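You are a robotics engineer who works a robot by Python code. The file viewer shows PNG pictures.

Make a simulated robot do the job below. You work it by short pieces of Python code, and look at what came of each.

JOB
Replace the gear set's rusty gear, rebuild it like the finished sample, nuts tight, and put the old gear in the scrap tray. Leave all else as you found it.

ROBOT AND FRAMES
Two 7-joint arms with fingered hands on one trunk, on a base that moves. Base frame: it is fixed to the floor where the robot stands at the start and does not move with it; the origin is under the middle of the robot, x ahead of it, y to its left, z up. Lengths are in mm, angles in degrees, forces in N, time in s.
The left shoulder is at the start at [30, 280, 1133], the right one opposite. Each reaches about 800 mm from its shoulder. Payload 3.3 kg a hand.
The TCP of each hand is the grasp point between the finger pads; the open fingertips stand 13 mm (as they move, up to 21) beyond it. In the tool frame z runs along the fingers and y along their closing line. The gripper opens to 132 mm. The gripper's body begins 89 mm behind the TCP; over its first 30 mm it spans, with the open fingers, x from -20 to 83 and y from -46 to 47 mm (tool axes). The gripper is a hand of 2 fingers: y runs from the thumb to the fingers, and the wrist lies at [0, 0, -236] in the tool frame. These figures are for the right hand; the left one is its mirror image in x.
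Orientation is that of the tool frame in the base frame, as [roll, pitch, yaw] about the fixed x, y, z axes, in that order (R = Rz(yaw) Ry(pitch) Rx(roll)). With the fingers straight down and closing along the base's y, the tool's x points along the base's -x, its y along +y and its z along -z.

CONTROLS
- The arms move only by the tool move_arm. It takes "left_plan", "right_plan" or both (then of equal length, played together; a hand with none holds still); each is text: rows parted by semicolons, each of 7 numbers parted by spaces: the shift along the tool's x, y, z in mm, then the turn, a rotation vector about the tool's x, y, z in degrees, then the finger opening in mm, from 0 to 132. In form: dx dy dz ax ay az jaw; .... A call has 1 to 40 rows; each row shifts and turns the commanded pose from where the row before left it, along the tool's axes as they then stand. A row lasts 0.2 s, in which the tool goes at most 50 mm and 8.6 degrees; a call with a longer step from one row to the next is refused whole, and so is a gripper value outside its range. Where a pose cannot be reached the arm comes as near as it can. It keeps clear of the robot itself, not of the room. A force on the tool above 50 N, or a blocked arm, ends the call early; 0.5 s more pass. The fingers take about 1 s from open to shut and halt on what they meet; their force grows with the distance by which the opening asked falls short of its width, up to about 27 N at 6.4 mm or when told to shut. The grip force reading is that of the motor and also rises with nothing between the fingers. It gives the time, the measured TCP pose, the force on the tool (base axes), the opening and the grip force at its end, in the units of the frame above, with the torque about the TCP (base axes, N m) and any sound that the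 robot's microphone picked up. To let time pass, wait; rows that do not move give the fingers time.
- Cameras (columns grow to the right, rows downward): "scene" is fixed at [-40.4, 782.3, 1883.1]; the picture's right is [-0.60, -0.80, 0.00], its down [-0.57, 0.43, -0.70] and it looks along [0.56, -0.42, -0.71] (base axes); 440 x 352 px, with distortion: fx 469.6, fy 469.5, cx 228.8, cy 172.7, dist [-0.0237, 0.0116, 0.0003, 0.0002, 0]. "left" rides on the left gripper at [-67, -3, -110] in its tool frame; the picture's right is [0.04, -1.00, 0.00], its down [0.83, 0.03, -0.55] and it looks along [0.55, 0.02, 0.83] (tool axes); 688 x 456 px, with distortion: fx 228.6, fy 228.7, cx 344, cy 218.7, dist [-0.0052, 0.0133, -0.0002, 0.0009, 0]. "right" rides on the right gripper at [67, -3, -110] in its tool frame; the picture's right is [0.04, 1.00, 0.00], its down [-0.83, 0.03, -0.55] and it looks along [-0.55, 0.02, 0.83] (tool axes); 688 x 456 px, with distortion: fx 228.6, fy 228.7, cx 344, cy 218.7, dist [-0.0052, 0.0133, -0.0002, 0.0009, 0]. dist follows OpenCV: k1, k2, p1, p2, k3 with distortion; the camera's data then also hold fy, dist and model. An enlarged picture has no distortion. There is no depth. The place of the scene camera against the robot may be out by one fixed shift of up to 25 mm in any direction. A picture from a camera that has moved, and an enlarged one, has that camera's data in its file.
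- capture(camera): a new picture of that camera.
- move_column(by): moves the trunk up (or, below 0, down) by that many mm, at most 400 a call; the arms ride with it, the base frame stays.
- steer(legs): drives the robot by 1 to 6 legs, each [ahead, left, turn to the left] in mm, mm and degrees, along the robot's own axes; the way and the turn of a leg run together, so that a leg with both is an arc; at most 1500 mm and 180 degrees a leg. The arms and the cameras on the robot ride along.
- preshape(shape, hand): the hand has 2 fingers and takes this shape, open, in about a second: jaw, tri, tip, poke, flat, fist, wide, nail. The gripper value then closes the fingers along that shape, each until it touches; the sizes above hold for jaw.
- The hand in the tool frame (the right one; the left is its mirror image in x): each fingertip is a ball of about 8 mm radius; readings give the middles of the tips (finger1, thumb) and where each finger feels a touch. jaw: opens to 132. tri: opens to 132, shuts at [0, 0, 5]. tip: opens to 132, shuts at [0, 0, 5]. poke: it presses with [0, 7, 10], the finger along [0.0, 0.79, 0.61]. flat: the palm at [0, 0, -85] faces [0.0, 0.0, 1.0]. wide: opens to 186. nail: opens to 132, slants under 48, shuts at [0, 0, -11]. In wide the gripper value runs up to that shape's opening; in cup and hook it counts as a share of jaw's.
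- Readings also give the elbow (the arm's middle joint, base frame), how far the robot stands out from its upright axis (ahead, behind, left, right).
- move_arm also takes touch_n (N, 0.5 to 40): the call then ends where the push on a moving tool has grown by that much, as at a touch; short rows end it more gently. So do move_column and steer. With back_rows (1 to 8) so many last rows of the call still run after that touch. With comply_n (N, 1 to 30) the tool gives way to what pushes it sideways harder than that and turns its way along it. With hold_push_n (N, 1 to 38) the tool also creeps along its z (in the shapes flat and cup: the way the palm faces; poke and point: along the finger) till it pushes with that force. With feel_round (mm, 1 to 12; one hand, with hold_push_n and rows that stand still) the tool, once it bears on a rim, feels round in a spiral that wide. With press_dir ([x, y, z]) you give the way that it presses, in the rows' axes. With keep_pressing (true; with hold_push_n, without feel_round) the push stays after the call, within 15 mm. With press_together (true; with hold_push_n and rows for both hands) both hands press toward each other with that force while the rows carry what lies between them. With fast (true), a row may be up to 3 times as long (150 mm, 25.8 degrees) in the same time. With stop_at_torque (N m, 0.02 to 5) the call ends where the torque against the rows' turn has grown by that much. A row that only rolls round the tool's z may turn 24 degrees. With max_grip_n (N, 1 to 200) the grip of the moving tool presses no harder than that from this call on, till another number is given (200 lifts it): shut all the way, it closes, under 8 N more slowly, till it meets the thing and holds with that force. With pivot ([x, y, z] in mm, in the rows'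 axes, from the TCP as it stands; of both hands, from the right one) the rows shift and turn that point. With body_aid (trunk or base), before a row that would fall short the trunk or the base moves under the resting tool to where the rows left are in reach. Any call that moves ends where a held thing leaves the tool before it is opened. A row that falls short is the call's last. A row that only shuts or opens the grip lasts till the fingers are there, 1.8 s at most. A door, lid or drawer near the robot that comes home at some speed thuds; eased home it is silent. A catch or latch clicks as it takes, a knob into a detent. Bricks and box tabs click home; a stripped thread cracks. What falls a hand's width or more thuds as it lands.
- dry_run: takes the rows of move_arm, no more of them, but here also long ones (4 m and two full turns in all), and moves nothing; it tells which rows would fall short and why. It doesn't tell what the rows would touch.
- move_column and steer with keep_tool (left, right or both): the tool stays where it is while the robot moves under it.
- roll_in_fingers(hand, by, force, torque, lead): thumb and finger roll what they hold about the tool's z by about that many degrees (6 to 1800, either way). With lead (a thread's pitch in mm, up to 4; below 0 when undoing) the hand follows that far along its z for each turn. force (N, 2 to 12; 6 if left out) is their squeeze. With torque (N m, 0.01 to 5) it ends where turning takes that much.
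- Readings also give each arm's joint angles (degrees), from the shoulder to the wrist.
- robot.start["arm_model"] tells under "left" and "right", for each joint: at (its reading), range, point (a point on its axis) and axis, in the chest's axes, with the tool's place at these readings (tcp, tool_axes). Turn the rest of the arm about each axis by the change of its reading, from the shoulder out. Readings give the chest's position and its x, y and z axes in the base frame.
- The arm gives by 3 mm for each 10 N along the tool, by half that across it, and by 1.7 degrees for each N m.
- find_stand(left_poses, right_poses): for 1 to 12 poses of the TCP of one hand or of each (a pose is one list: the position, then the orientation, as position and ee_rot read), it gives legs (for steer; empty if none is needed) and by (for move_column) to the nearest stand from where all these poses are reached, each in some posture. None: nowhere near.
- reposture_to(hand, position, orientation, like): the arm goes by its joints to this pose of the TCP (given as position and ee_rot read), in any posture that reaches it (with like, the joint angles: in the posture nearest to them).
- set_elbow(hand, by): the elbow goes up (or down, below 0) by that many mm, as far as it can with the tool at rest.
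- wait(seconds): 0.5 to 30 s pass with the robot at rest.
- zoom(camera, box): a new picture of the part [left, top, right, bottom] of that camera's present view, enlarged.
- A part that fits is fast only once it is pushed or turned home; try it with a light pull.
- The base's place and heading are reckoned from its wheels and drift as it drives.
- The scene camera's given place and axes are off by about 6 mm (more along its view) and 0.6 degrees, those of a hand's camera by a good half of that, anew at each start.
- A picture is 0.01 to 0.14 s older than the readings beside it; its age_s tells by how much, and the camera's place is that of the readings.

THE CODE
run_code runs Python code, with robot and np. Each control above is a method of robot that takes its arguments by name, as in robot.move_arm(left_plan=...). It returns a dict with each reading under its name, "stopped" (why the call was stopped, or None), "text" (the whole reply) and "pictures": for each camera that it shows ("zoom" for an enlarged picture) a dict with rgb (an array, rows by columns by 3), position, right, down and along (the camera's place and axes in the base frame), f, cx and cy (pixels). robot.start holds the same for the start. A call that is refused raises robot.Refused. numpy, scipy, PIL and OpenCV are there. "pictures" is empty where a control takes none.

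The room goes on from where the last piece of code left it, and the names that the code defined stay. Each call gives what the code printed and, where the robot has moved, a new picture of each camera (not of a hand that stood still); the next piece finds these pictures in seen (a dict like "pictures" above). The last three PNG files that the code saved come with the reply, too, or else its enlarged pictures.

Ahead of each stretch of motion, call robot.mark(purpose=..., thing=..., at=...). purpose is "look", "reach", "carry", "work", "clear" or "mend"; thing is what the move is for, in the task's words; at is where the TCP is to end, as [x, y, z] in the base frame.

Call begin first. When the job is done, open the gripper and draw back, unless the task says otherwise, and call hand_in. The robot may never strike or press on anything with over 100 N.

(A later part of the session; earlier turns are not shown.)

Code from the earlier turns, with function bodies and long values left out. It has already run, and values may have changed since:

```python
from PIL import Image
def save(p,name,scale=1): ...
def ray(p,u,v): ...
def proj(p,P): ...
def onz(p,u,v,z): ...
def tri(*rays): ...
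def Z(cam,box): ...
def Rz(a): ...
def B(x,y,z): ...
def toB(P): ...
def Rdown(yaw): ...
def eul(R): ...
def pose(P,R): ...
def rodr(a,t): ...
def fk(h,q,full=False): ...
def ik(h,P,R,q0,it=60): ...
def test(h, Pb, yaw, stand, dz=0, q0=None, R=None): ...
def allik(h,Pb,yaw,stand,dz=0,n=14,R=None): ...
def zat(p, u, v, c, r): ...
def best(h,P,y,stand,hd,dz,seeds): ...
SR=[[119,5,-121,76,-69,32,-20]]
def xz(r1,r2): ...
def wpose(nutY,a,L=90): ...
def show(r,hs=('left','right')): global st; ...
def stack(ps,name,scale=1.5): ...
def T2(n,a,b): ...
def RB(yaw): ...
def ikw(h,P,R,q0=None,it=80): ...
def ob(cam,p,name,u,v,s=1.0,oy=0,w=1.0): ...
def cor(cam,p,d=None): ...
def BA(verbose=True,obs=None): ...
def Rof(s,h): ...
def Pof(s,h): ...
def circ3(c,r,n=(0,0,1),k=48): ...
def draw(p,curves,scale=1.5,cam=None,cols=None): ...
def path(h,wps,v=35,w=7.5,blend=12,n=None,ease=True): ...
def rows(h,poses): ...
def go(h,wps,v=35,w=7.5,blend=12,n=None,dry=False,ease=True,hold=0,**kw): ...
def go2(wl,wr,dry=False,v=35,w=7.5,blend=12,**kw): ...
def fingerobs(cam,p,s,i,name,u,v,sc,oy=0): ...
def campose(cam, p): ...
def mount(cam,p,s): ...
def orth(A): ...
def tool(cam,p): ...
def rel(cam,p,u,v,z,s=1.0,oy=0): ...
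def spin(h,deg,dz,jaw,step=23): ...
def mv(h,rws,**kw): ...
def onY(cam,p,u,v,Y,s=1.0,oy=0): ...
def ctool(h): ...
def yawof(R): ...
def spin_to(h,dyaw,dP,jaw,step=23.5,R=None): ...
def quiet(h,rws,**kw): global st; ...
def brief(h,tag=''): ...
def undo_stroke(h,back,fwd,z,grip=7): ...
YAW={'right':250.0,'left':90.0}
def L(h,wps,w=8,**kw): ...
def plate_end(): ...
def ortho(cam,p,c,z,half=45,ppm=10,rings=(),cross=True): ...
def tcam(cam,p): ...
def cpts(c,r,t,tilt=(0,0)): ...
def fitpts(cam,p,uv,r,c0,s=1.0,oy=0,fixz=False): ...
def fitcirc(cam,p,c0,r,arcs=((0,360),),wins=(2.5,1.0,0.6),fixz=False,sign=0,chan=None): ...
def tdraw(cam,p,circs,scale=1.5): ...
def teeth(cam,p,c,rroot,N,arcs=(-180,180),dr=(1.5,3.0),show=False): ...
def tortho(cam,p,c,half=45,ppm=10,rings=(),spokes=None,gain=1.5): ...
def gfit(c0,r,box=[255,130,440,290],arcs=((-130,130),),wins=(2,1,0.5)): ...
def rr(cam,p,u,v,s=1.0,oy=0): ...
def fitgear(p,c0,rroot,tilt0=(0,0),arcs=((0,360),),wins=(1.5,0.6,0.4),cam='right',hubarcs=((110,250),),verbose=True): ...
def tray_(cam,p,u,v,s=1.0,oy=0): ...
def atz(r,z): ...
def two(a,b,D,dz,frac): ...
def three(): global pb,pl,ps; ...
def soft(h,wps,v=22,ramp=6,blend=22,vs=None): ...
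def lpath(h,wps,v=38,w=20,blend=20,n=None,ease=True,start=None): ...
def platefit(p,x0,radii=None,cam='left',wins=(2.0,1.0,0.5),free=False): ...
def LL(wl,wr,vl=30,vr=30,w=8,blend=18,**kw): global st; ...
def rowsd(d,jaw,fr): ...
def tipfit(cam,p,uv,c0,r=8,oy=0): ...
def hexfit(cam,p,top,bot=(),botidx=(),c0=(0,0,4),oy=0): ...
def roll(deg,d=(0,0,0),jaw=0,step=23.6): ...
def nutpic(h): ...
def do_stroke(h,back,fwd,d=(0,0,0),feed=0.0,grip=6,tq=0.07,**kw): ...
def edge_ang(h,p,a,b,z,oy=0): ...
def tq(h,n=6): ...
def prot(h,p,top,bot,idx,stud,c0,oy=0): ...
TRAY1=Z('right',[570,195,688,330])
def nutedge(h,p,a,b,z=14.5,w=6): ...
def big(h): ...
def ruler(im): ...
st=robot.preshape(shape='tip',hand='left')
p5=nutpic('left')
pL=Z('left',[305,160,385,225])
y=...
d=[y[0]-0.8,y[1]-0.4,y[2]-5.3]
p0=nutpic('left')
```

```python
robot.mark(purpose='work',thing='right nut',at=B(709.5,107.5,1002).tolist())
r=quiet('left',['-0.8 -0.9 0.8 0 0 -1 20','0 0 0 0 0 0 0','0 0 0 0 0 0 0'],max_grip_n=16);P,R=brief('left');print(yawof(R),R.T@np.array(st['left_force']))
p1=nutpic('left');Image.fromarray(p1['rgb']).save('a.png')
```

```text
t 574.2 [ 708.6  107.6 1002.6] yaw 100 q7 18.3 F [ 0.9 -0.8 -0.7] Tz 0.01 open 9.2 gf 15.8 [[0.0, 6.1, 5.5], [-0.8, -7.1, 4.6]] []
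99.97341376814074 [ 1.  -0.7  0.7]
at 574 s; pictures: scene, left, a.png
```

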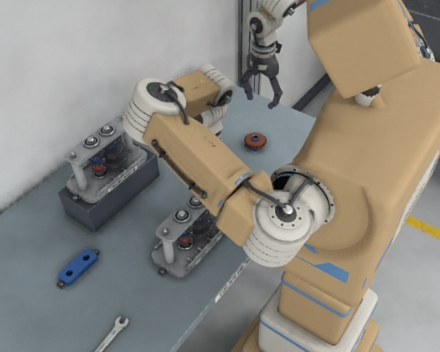

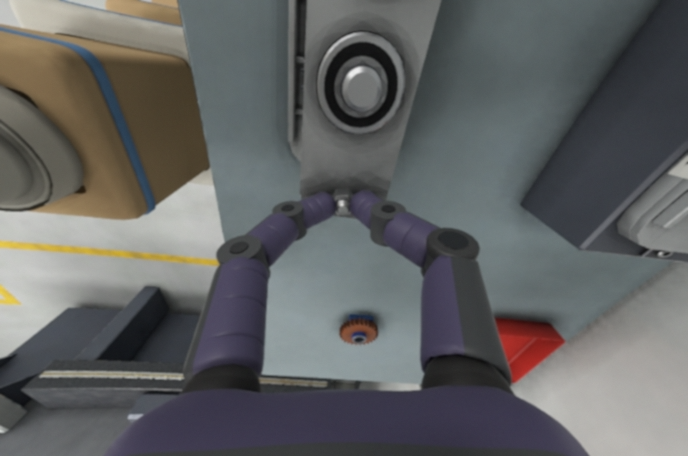

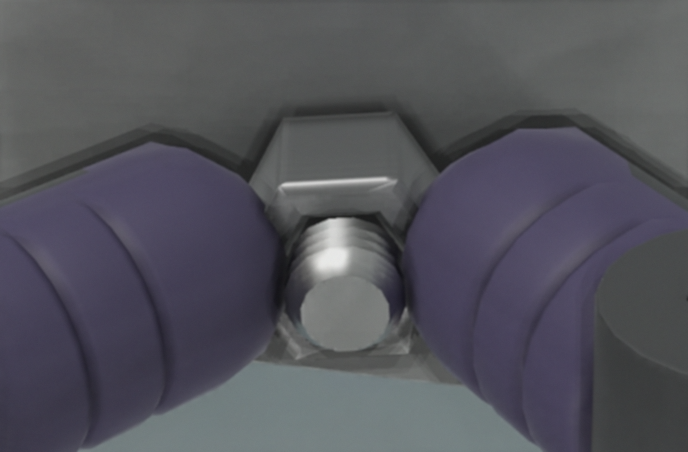

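```python
r=quiet('left',['-0.3 0 0.4 0 0 5 0','0 0 0.3 0 0 6 0','0 0 0.1 0 0 6 0','0 0 0.1 0 0 5 0'],max_grip_n=200);P,R=brief('left');print(yawof(R),R.T@np.array(st['left_force']))
p2=nutpic('left');stack([p1,p2],'a.png',1.0)
```

```text
t 575.5 [ 709.2  109.3 1001.6] yaw 78 q7 -2.7 F [-2.  -1.9  0.4] Tz 0.22 open 8.5 gf 27.0 [[-0.8, 7.5, 5.1], [0.3, -6.8, 4.4]] []
78.05234925699389 [ 2.3  1.5 -0.4]
at 575 s; pictures: scene, left, a.png
```

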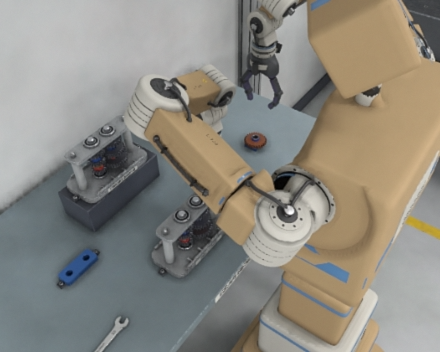

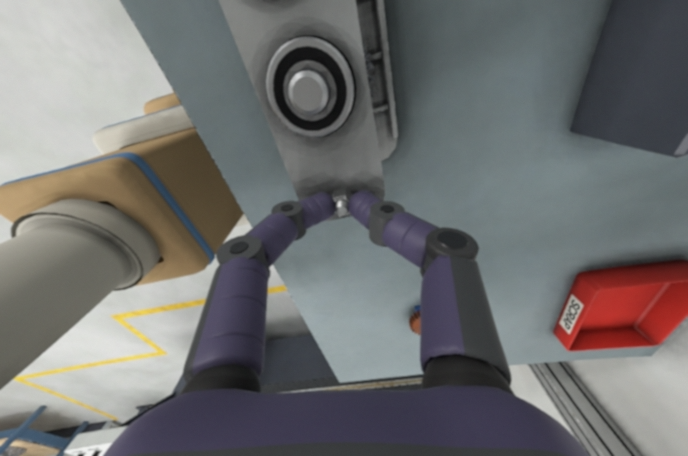

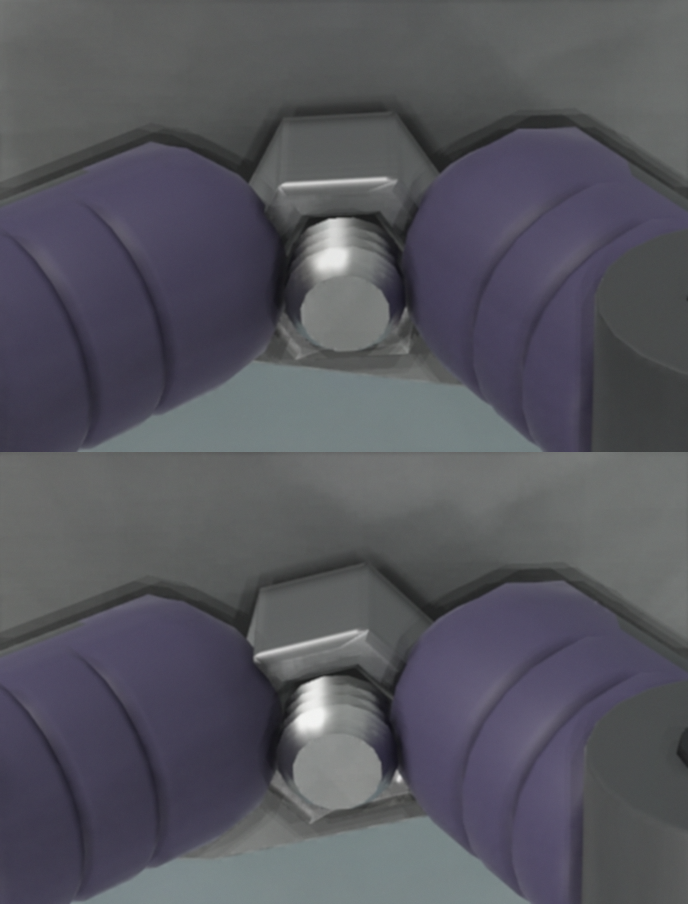

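```python
r=quiet('left',['-0.4 0.1 0.15 0 0 3 0','-0.1 0 0.1 0 0 3.5 0']);P,R=brief('left');print(yawof(R),R.T@np.array(st['left_force']))
p3=nutpic('left');stack([p2,p3],'a.png',1.0)
```

```text
t 576.1 [ 708.7  107.3 1001.7] yaw 72 q7 -7.9 F [ 0.2 -3.3  0.1] Tz 0.27 open 8.5 gf 27.1 [[-1.0, 6.8, 5.0], [1.4, -6.6, 4.1]] []
71.87039444564108 [ 3.1 -1.2 -0.2]
at 576 s; pictures: scene, left, a.png
```

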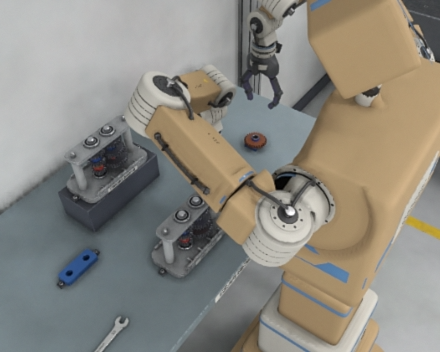

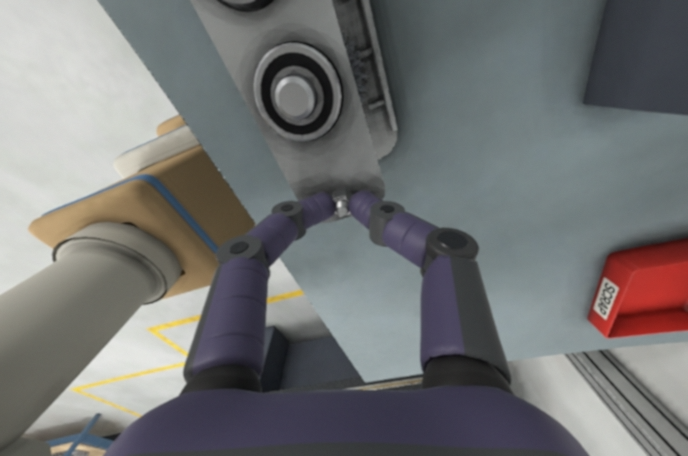

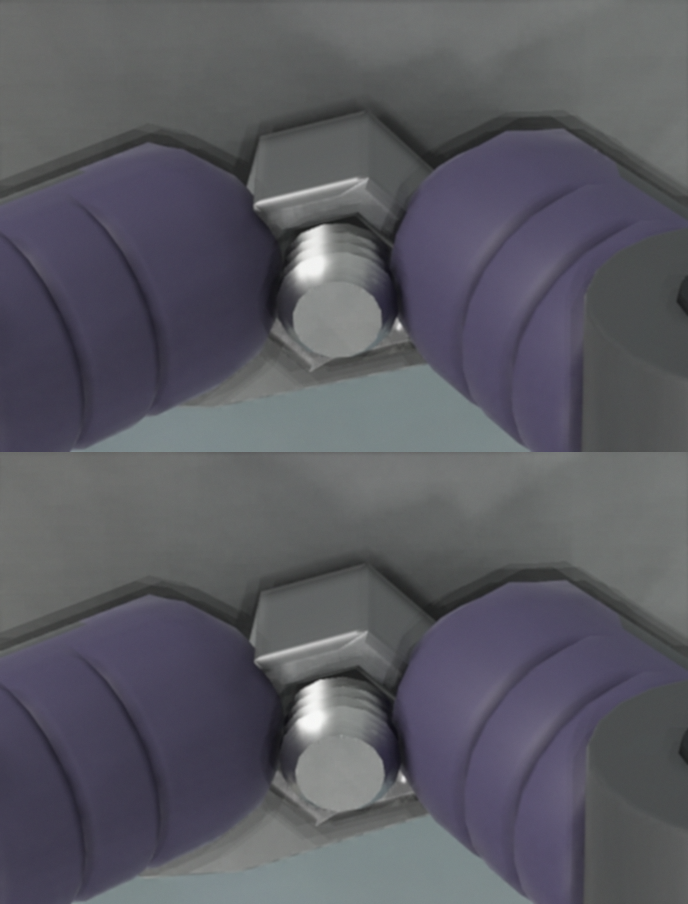

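```python
r=quiet('left',['-0.1 0 0.15 0 0 3 0','0 0 0.1 0 0 3 0']);P,R=brief('left');print(yawof(R),R.T@np.array(st['left_force']))
p4=nutpic('left');stack([p3,p4],'a.png',1.0)
```

```text
t 577.0 [ 713.6  118.9 1002.2] yaw 66 q7 -14.3 F [ 6.  12.4  2.9] Tz 0.05 open 7.8 gf 27.5 None []
65.62172708473878 [-13.8  -0.4  -2.6]
at 577 s; pictures: scene, right, left, a.png
```

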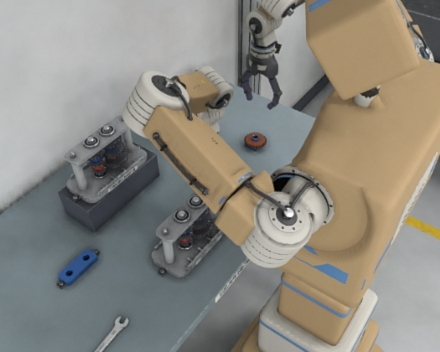

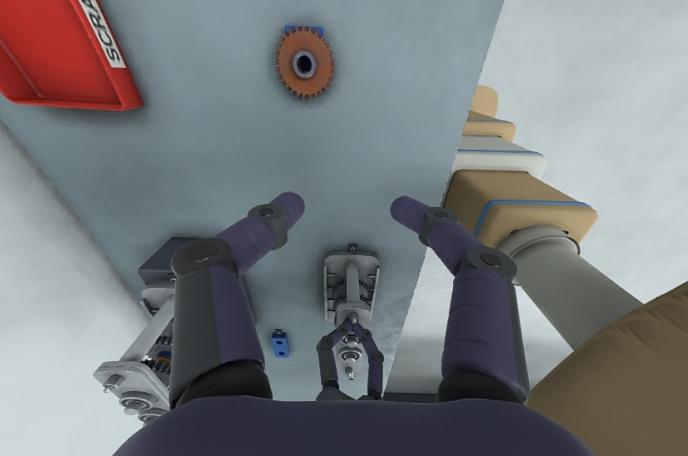

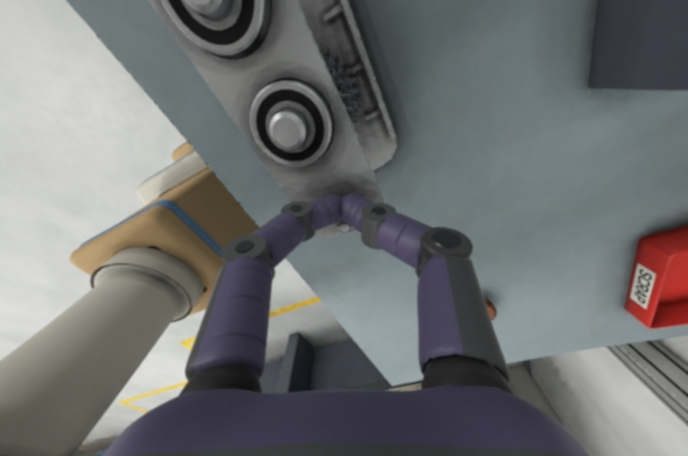

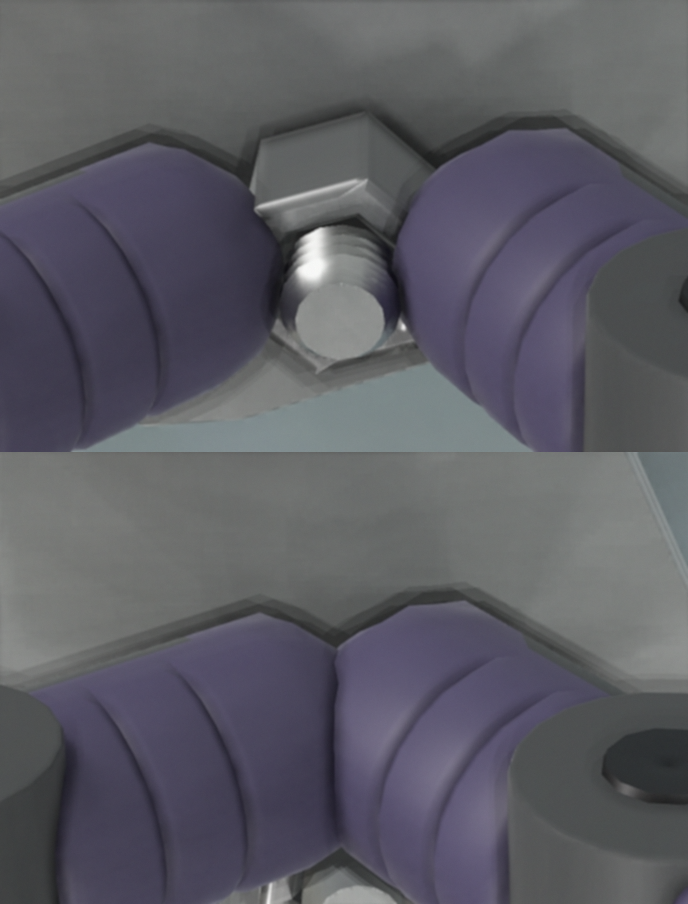

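```python
robot.mark(purpose='clear',thing='right nut',at=B(712,130,1050).tolist())
r=quiet('left',['-5 0 -0.5 0 0 0 0','-6 0 -1.5 0 0 0 0','-2 0 -8 0 0 0 0','0 0 -16 0 0 0 10','0 0 -12 0 0 0 30']);P,R=brief('left')
pL=Z('left',[305,150,385,215]);Image.fromarray(pL['rgb']).save('a.png')
```

```text
t 578.5 [ 714.7  119.7 1041.5] yaw 65 q7 -15.3 F [0.7 1.  0.3] Tz 0.0 open 29.1 gf 0.1 None []
at 578 s; pictures: scene, right, left, a.png
```

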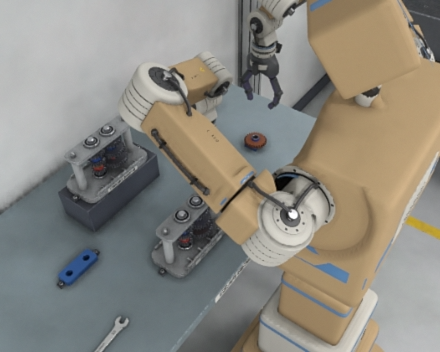

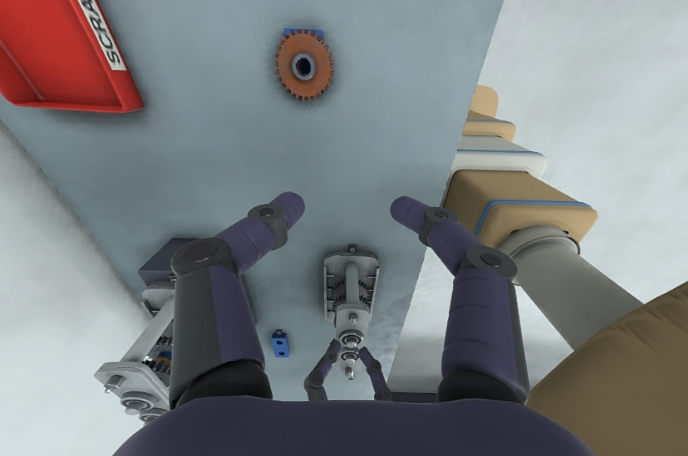

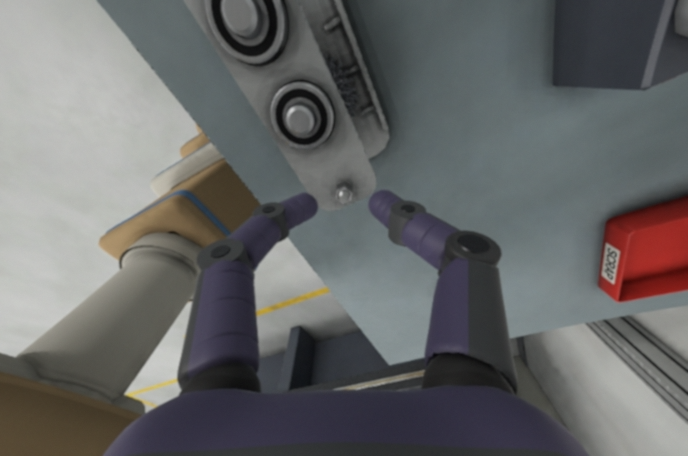

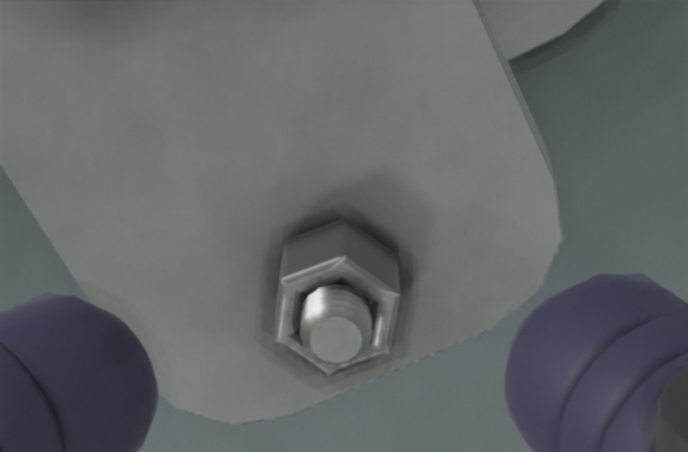

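```python
y=prot('left',pL,[(344,256),(400,294),(389,354),(328,375),(275,341),(280,279)],[(341,219),(398,255),(284,241)],(0,1,5),(336,340),(13,0,44));print(yawof(tool('left',pL)[1])-(y[5]*180/np.pi%60)+30)
robot.mark(purpose='reach',thing='left nut',at=B(710,284.5,1020).tolist())
YAW['left']=65
r=L('left',[(710,284.5,1042,102,24),(710,284.5,1020,102,24)],v=28,blend=12)
pL=Z('left',[305,160,385,225]);Image.fromarray(pL['rgb']).save('a.png')
```

```text
nut [14.62, 0.3, 44.98, 0.21, 0.9] phase -170.8 bottom [14.78, 0.26, 54.98] rms 1.1
   protrusion 5.19
86.1698570558149
 t 581.4 [ 711.   285.7 1020.1] yaw 102 q7 8.5 F [0.3 0.  0.6] Tz 0.03 open 23.4 gf 0.1 None []
at 581 s; pictures: scene, left, a.png
```

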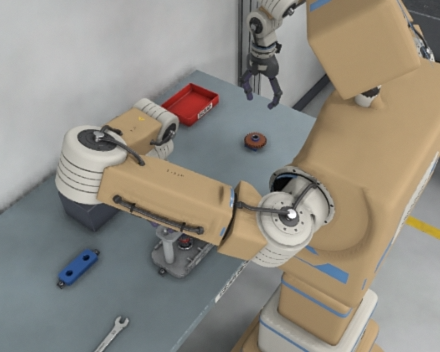

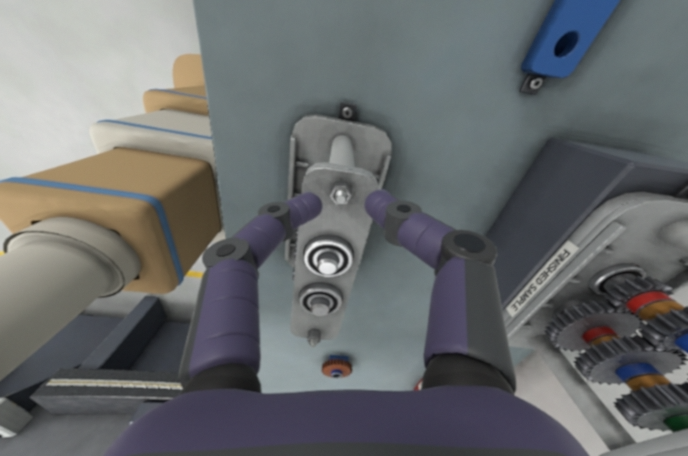

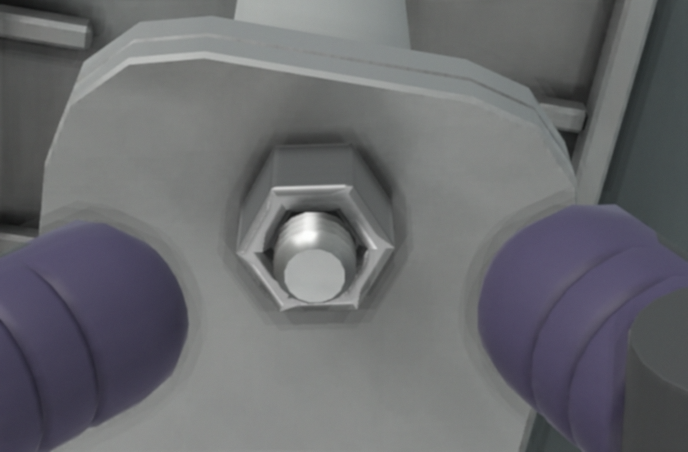

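```python
y=prot('left',pL,[(272,187),(353,185),(394,247),(358,307),(280,309),(236,251)],[(276,145),(350,144)],(0,1),(315,275),(3,1,22))
d=[y[0]-0.8-1.6,y[1]-0.3-1.2,y[2]-4.9];print(d)
r=quiet('left',rowsd(d,21,[(.3,.12),(.4,.3),(.3,.3),(0,.18),(0,.1)]),touch_n=3);brief('left')
p0=nutpic('left');Image.fromarray(p0['rgb']).save('a.png')
```

```text
nut [3.43, 1.8, 23.79, -0.3, 1.71] phase 150.4 bottom [3.73, 1.86, 33.78] rms 0.7
   protrusion 5.18
[np.float64(1.0299940134750023), np.float64(0.30387659918516907), np.float64(18.887880383752318)]
STOP stopped in row 5 (left hand): the force on the tool changed by as much as was asked; the commanded pose now lies on the row's line, as far along as the tool got
 t 583.2 [ 711.2  284.9 1002.9] yaw 102 q7 8.1 F [-0.4 -0.6  1.4] Tz 0.01 open 22.5 gf 0.0 [[5.2, 16.8, 14.2], [5.4, -21.5, 13.9]] []
at 583 s; pictures: scene, left, a.png
```

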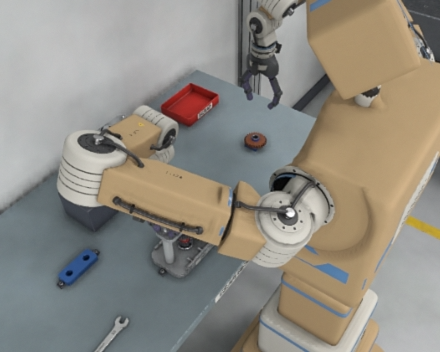

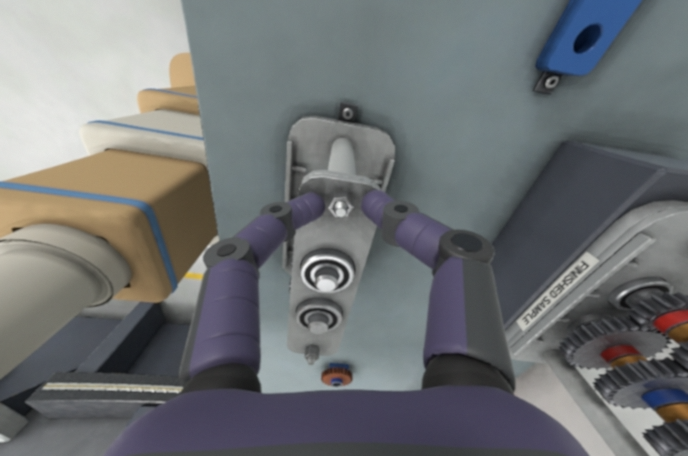

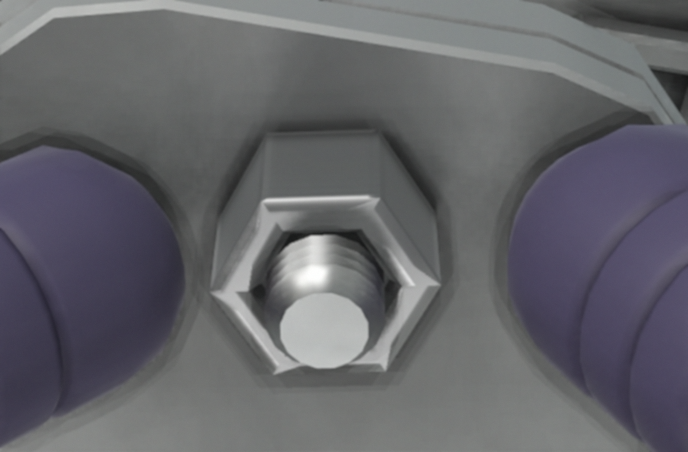

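```python
robot.mark(purpose='work',thing='left nut',at=B(710.5,284,1002).tolist())
r=quiet('left',['0.7 1.0 -0.4 0 0 0 20','0 0 0 0 0 0 0','0 0 0 0 0 0 0'],max_grip_n=16);P,R=brief('left');print(yawof(R),R.T@np.array(st['left_force']))
p1=nutpic('left');Image.fromarray(p1['rgb']).save('a.png')
```

```text
t 584.4 [ 709.   283.3 1005.1] yaw 102 q7 8.5 F [-1.8  0.9  9.9] Tz 0.02 open 13.8 gf 10.1 [[-0.4, 6.1, 7.8], [0.1, -7.5, 6.0]] []
101.93201023426397 [-1.4  1.6 -9.9]
at 584 s; pictures: scene, left, a.png
```

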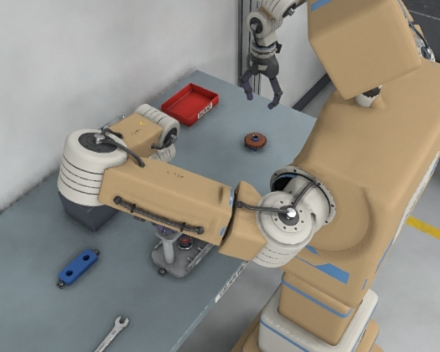

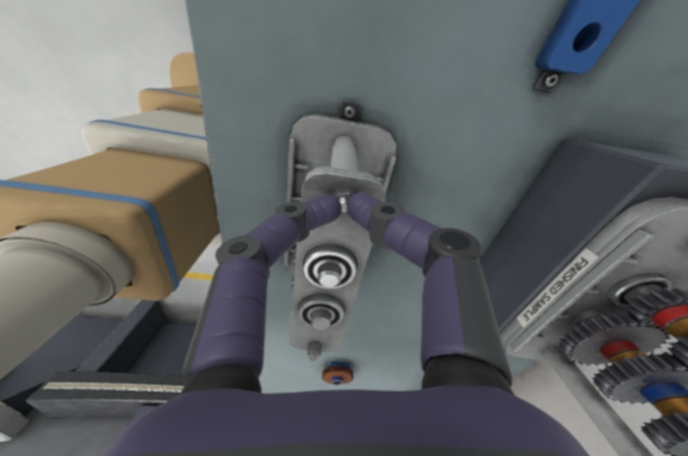

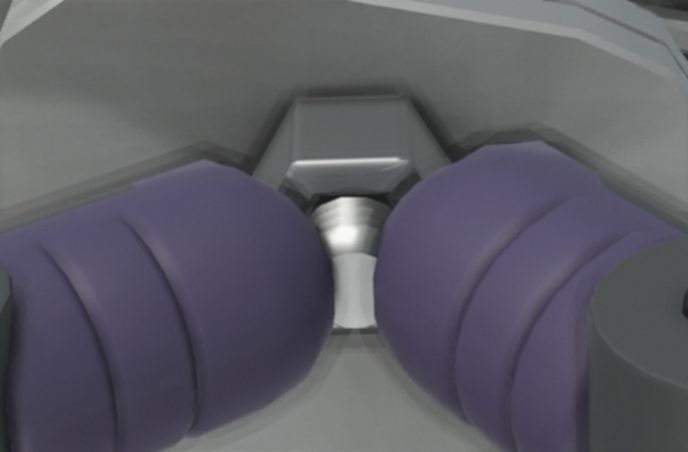

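```python
r=quiet('left',['0 0 0 0 0 0 21','0 0 0 0 0 0 21']);brief('left')
p0=nutpic('left');Image.fromarray(p0['rgb']).save('a.png')
```

```text
t 587.0 [ 708.9  284.1 1006.7] yaw 102 q7 9.0 F [0.4 0.3 0.4] Tz 0.02 open 20.8 gf 0.0 None []
at 587 s; pictures: scene, left, a.png
```

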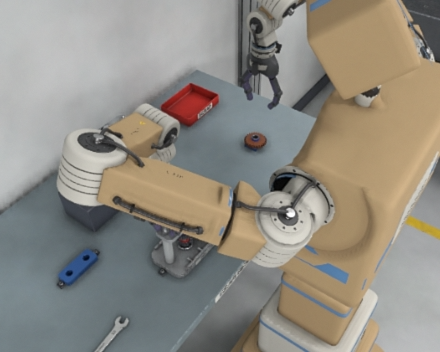

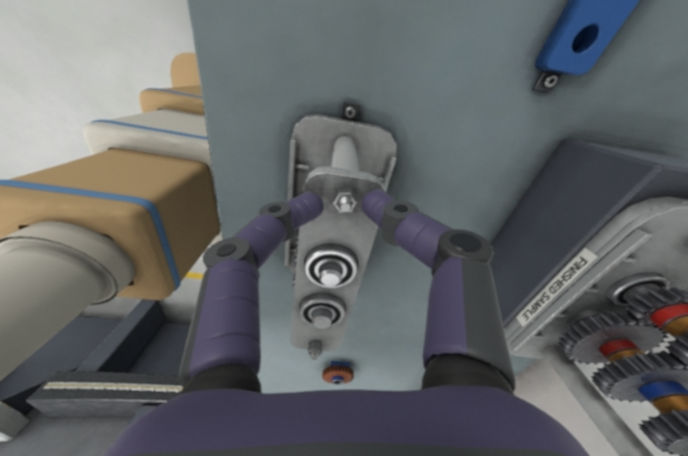

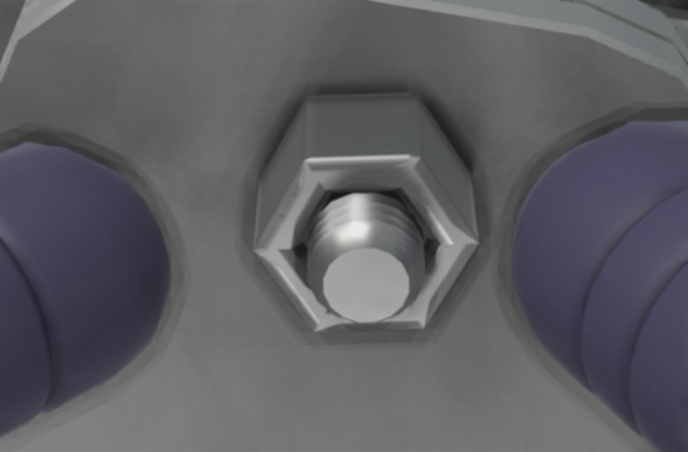

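```python
y=prot('left',p0,[(303,158),(419,156),(479,242),(424,328),(314,331),(254,250)],[(307,96),(417,94)],(0,1),(366,285),(0,-1,7))
d=[y[0]-0.5,y[1]-0.2,y[2]-4.2];print(d)
r=quiet('left',['%.2f %.2f %.2f 0 0 0 21'%(d[0]*.8,d[1]*.8,d[2]*.5),'0 0 %.2f 0 0 0 21'%(d[2]*.3),'0 0 %.2f 0 0 0 21'%(d[2]*.2)]);brief('left')
p0=nutpic('left');Image.fromarray(p0['rgb']).save('a.png')
```

```text
nut [0.59, -1.17, 8.75, 0.42, 2.11] phase 149.9 bottom [0.96, -1.24, 18.74] rms 0.7
   protrusion 5.09
[np.float64(0.09008424056010522), np.float64(-1.3696268622060743), np.float64(4.5516727392570635)]
 t 587.6 [ 709.9  283.9 1002.5] yaw 102 q7 8.3 F [-0.1  0.9 12.1] Tz -0.02 open 21.9 gf 0.1 [[2.8, 17.9, 14.3], [2.6, -20.7, 13.8]] []
at 588 s; pictures: scene, left, a.png
```

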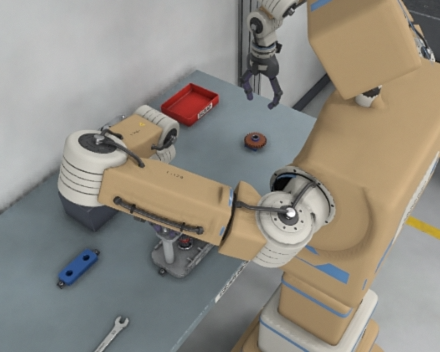

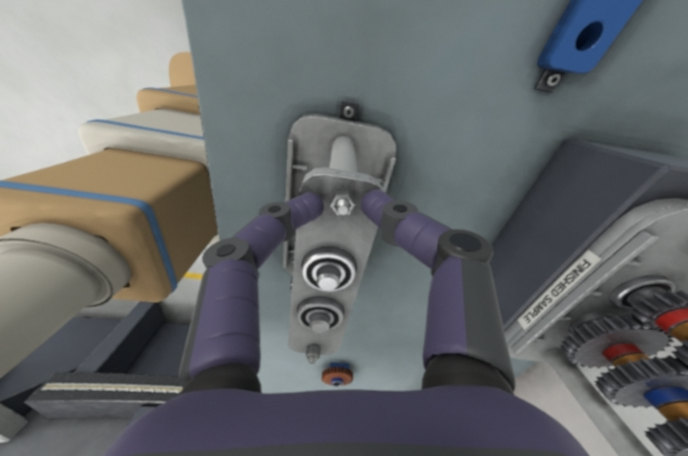

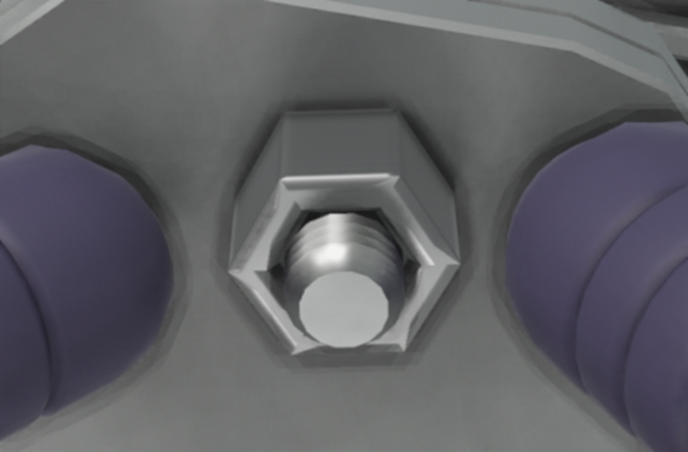

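```python
r=quiet('left',['-0.6 0 -0.5 0 0 0 20','0 0 0 0 0 0 0','0 0 0 0 0 0 0'],max_grip_n=16);P,R=brief('left');print(yawof(R),R.T@np.array(st['left_force']))
p1=nutpic('left');Image.fromarray(p1['rgb']).save('a.png')
```

```text
t 588.7 [ 711.   283.5 1001.6] yaw 102 q7 8.5 F [2.  0.6 7.9] Tz -0.01 open 9.4 gf 13.5 [[2.2, 10.9, 10.9], [1.8, -13.2, 12.1]] []
101.87449423510121 [-0.3 -2.1 -7.9]
at 589 s; pictures: scene, left, a.png
```

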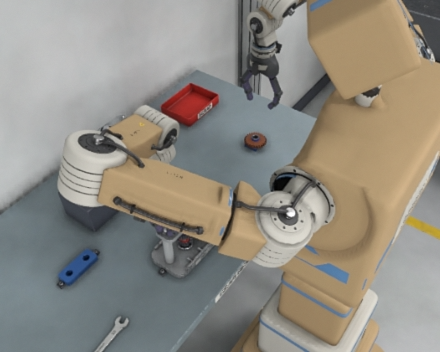

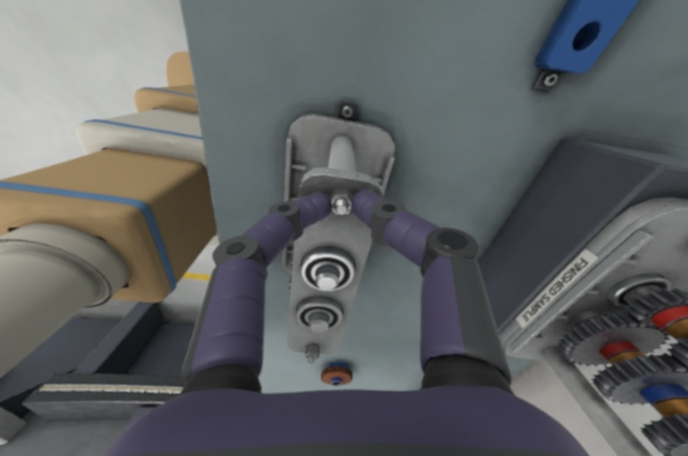

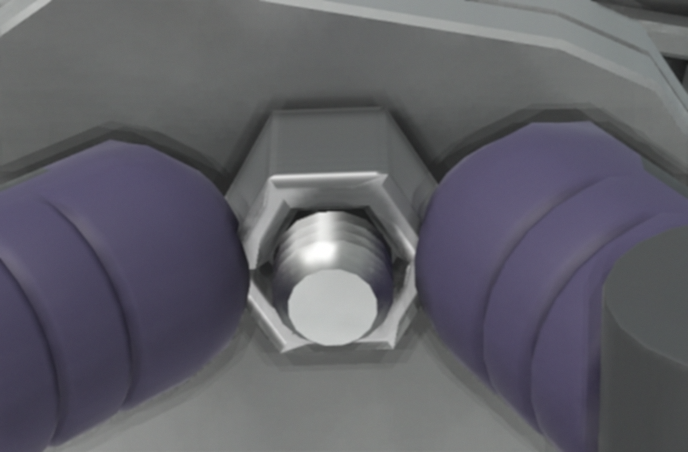

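```python
r=quiet('left',['-0.7 0.3 -1.3 0 0 0 0','0 0 0 0 0 3 0','0 0 0 0 0 3 0'],max_grip_n=22);P,R=brief('left');print(yawof(R),R.T@np.array(st['left_force']))
p1=nutpic('left');Image.fromarray(p1['rgb']).save('a.png')
```

```text
t 589.7 [ 710.2  284.7 1000.8] yaw 96 q7 3.0 F [ 0.4 -0.7  0. ] Tz 0.1 open 11.7 gf 22.1 [[0.5, 7.2, 3.3], [1.1, -7.0, 4.8]] []
96.31807091111584 [ 0.7 -0.3 -0. ]
at 590 s; pictures: scene, left, a.png
```

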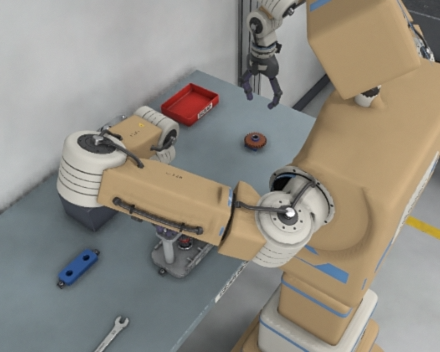

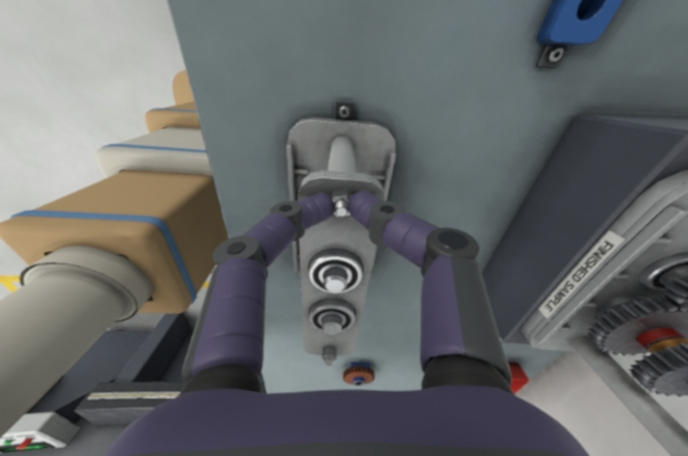

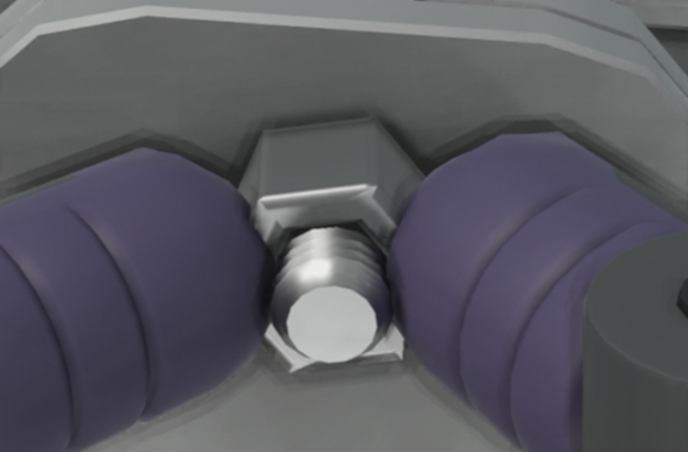

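```python
r=quiet('left',['0.3 0 0.15 0 0 5 0','0.1 0 0.15 0 0 5 0','0 0 0.1 0 0 4 0'],max_grip_n=200);P,R=brief('left');print(yawof(R),R.T@np.array(st['left_force']))
p2=nutpic('left');stack([p1,p2],'a.png',1.0)
```

```text
t 590.6 [ 710.7  284.2 1000.4] yaw 83 q7 -10.6 F [ 1.2 -0.8  4.2] Tz 0.31 open 11.7 gf 27.1 [[-0.6, 8.5, 4.8], [2.2, -7.2, 5.0]] []
82.7557384065353 [ 0.6 -1.3 -4.2]
at 591 s; pictures: scene, left, a.png
```

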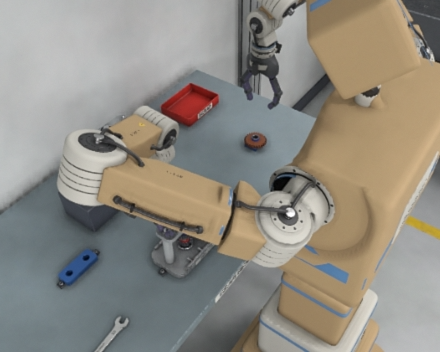

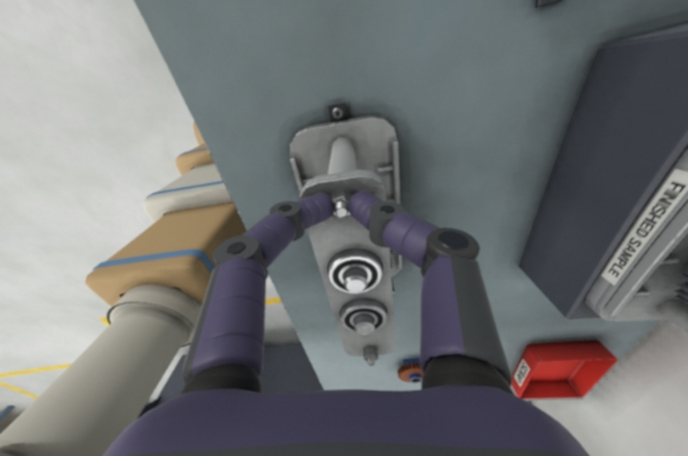

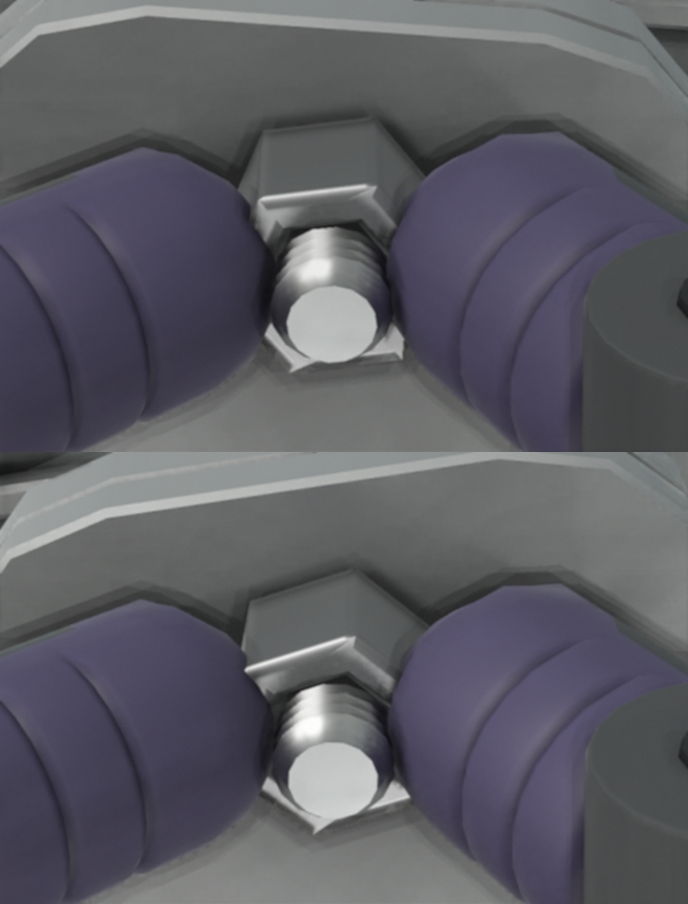

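```python
robot.mark(purpose='clear',thing='left nut',at=B(660,400,1090).tolist())
r=quiet('left',['0 0 -1 0 0 0 26']);YAW['left']=83
r=L('left',[(710,284,1040,85,30),(660,400,1090,90,60)],v=28,blend=16)
if r['stopped']: r=L('left',[(710,284,1040,85,30),(660,400,1090,90,60)],v=28,blend=16)
TRAY3=Z('right',[0,0,170,125]);sT=Z('scene',[150,70,235,135]);stack([TRAY3,sT],'a.png',1.0)
gp=Z('right',[265,15,345,110]);Image.fromarray(gp['rgb']).save('b.png')
```

```text
t 594.0 [ 661.4  400.9 1090.8] yaw 90 q7 -16.4 F [ 0.2 -0.9  0.7] Tz 0.01 open 59.7 gf 0.0 None []
Traceback (most recent call last):
  File "code214", line 5, in <module>
    TRAY3=Z('right',[0,0,170,125]);sT=Z('scene',[150,70,235,135]);stack([TRAY3,sT],'a.png',1.0)
                                                                  ~~~~~^^^^^^^^^^^^^^^^^^^^^^^^
  File "code16", line 7, in stack
    save(np.vstack([p['rgb'] for p in ps]),name,scale)
         ~~~~~~~~~^^^^^^^^^^^^^^^^^^^^^^^^
ValueError: all the input array dimensions except for the concatenation axis must match exactly, but along dimension 1, the array at index 0 has size 688 and the array at index 1 has size 440
at 594 s; pictures: scene, left, 1066_zoom.png, 1067_zoom.png
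```

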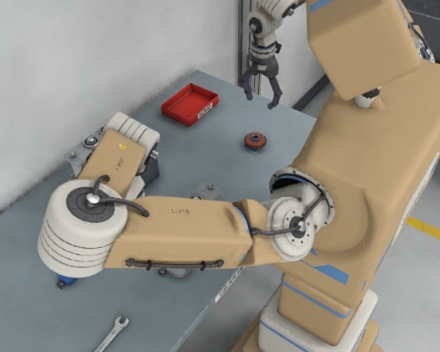

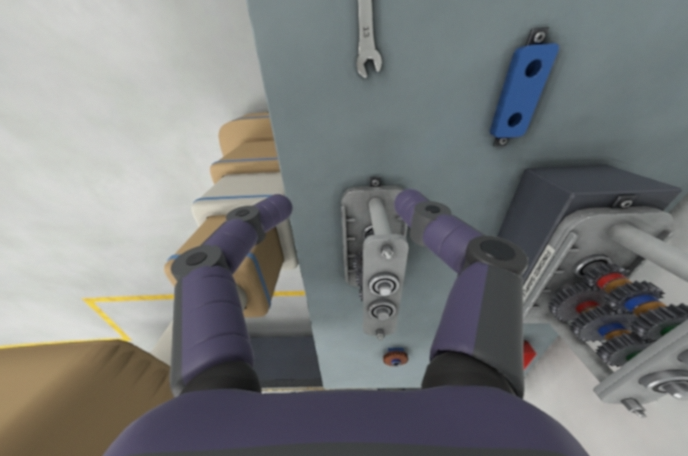

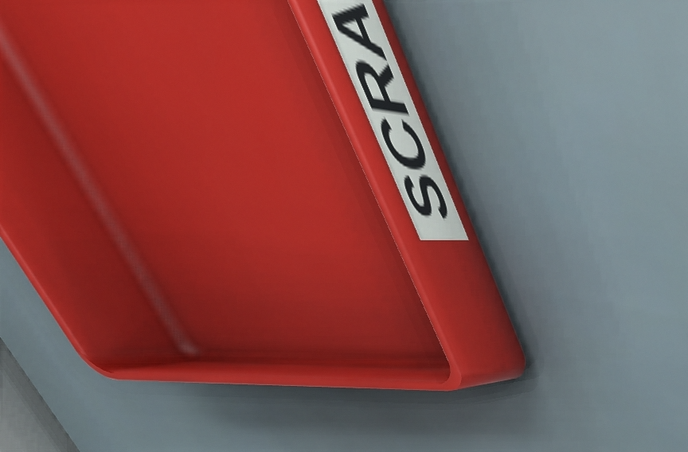

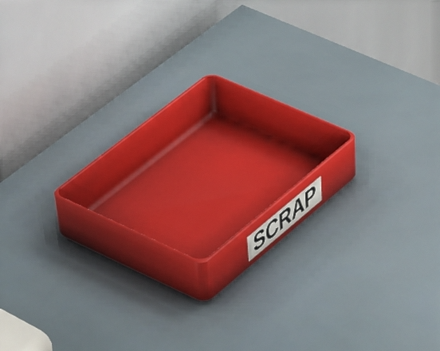

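```python
b=rel('right',TRAY3,526,372,861)[1];print('FL bottom',b)
for z_ in (885,890,895): print(z_,rel('right',TRAY3,458,388,z_)[1],rel('right',TRAY3,95,374,z_)[1],'|',rel('right',TRAY1,398,162,z_)[1],rel('right',TRAY1,337,388,z_)[1],rel('right',TRAY1,635,328,z_)[1])
print(rel('right',TRAY1,328,121,861)[1],rel('right',TRAY1,280,335,861)[1])
gp=Z('right',[265,15,345,110])
P,R=tool('right',gp);c0=rel('right',gp,336,236,883.5)[0]
c,e=fitcirc('right',gp,c0,30.625,wins=(3,1.5,0.6),fixz=True);print(c,e,toB(P+R@c))
Image.fromarray(tortho('right',gp,c,45,8,[30.625],(27,0,30,42))).save('a.png')
print(st['stands out'],st['robot x, y, heading'],st['trunk travel left (down, up)'])
```

```text
FL bottom [1007.9 -165.5  861. ]
885 [1015.9 -163.   885. ] [1143.7 -163.5  885. ] | [1019.8 -180.6  885. ] [1023.6 -353.7  885. ] [1156.2 -357.4  885. ]
890 [1011.6 -163.8  890. ] [1137.4 -164.4  890. ] | [1014.2 -173.8  890. ] [1017.9 -343.5  890. ] [1147.9 -347.1  890. ]
895 [1007.2 -164.7  895. ] [1131.1 -165.2  895. ] | [1008.6 -166.9  895. ] [1012.3 -333.3  895. ] [1139.7 -336.9  895. ]
[1011.8 -172.5  861. ] [1012.5 -333.9  861. ]
[ 68.5 -50.7 216.7] 0.08 [ 781.1 -220.5  883.5]
[429.0, 310.0, 569.0, 453.0] [332.5, 168.2, 17.6] [-584.0, 177.0]
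at 594 s; pictures: a.png
```

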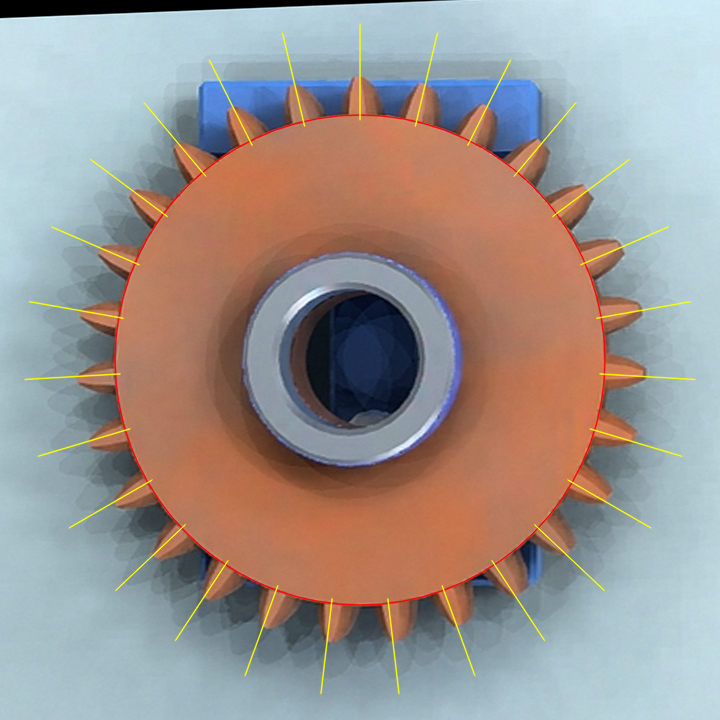

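```python
for stand,hd in (((350,0),40),((345,0),45),((345,-20),50),((355,20),35)):
    out=[]
    for yw in (90,130,170,50):
        out.append([round(float(best('right',P_,yw,stand,hd,175,SR)[0]),1) for P_ in ([781,-220,880],[900,-230,950],[1062,-235,940],[1062,-235,878])])
    print(stand,hd,out)
for a in ([770,-220,880,90],[1062,-235,878,90]): pass
print(robot.find_stand(right_poses=[pose(B(781,-220,880),RB(90)),pose(B(1062,-235,940),RB(90)),pose(B(1062,-235,878),RB(90))])['text'][:600])
```

```text
(350, 0) 40 [[17.9, 6.1, 7.9, 1.7], [17.9, 6.2, 7.8, 1.7], [17.9, 6.2, 7.4, 1.6], [17.9, 6.1, 8.0, 1.8]]
(345, 0) 45 [[15.7, 9.9, 14.3, 14.9], [15.7, 9.9, 14.7, 14.8], [15.7, 9.7, 17.4, 14.2], [15.7, 9.9, 14.2, 15.0]]
(345, -20) 50 [[12.7, 21.5, 10.9, 21.0], [12.7, 21.3, 11.4, 21.8], [12.7, 21.3, 13.8, 25.9], [12.7, 21.5, 10.9, 20.8]]
(355, 20) 35 [[19.3, 7.9, -46.9, -87.6], [19.3, 7.9, -47.2, -87.9], [19.4, 8.0, -47.3, -88.0], [19.3, 7.9, -46.6, -87.3]]
legs: [[75.0, 75.0, 0.0], [0.0, 0.0, 60.0]]
by: -100.0
at 594 s; pictures: scene
```

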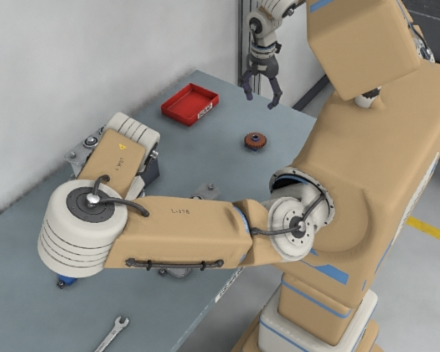

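```python
robot.mark(purpose='reach',thing='rusty gear',at=B(781,-222.5,915).tolist())
st=robot.steer(legs=[[-52,-59,48]]);print(st['stopped'],st['robot x, y, heading'],toB(np.array(st['robot x, y, heading'][:2]+[0])),[(k,st[k]) for k in st if 'sound' in k])
YAW['right']=138;YAW['left']=138
brief('right')
L('right',[(790,-60,1060,115,70),(781,-222.5,960,90,86),(781,-222.5,915,90,86)],v=32,blend=20,dry=True)
```

```text
None [336.7, 96.8, 64.6] [350.2  -9.5   0. ] []
 t 596.4 [ 750.2  105.9 1099. ] yaw 136 q7 -5.2 F [ 0.5 -0.5  0. ] Tz 0.03 open 49.5 gf 0.0 None []
15 right hand would fall short: row 9, 10, 11, 12, 13 (row 9: joint 3, 4 at its end (1 is at the shoulder); short by 11.0 mm and 1.0 degrees; another posture of the arm reaches the last pose; with body_aid the robot looks for a place from which the rows are in reach)
right fingertips at the last pose, as now bent (base frame): [[780.0, 14.0, 910.0], [843.0, 34.0, 910.0]]
at 596 s; pictures: scene, right, left
```

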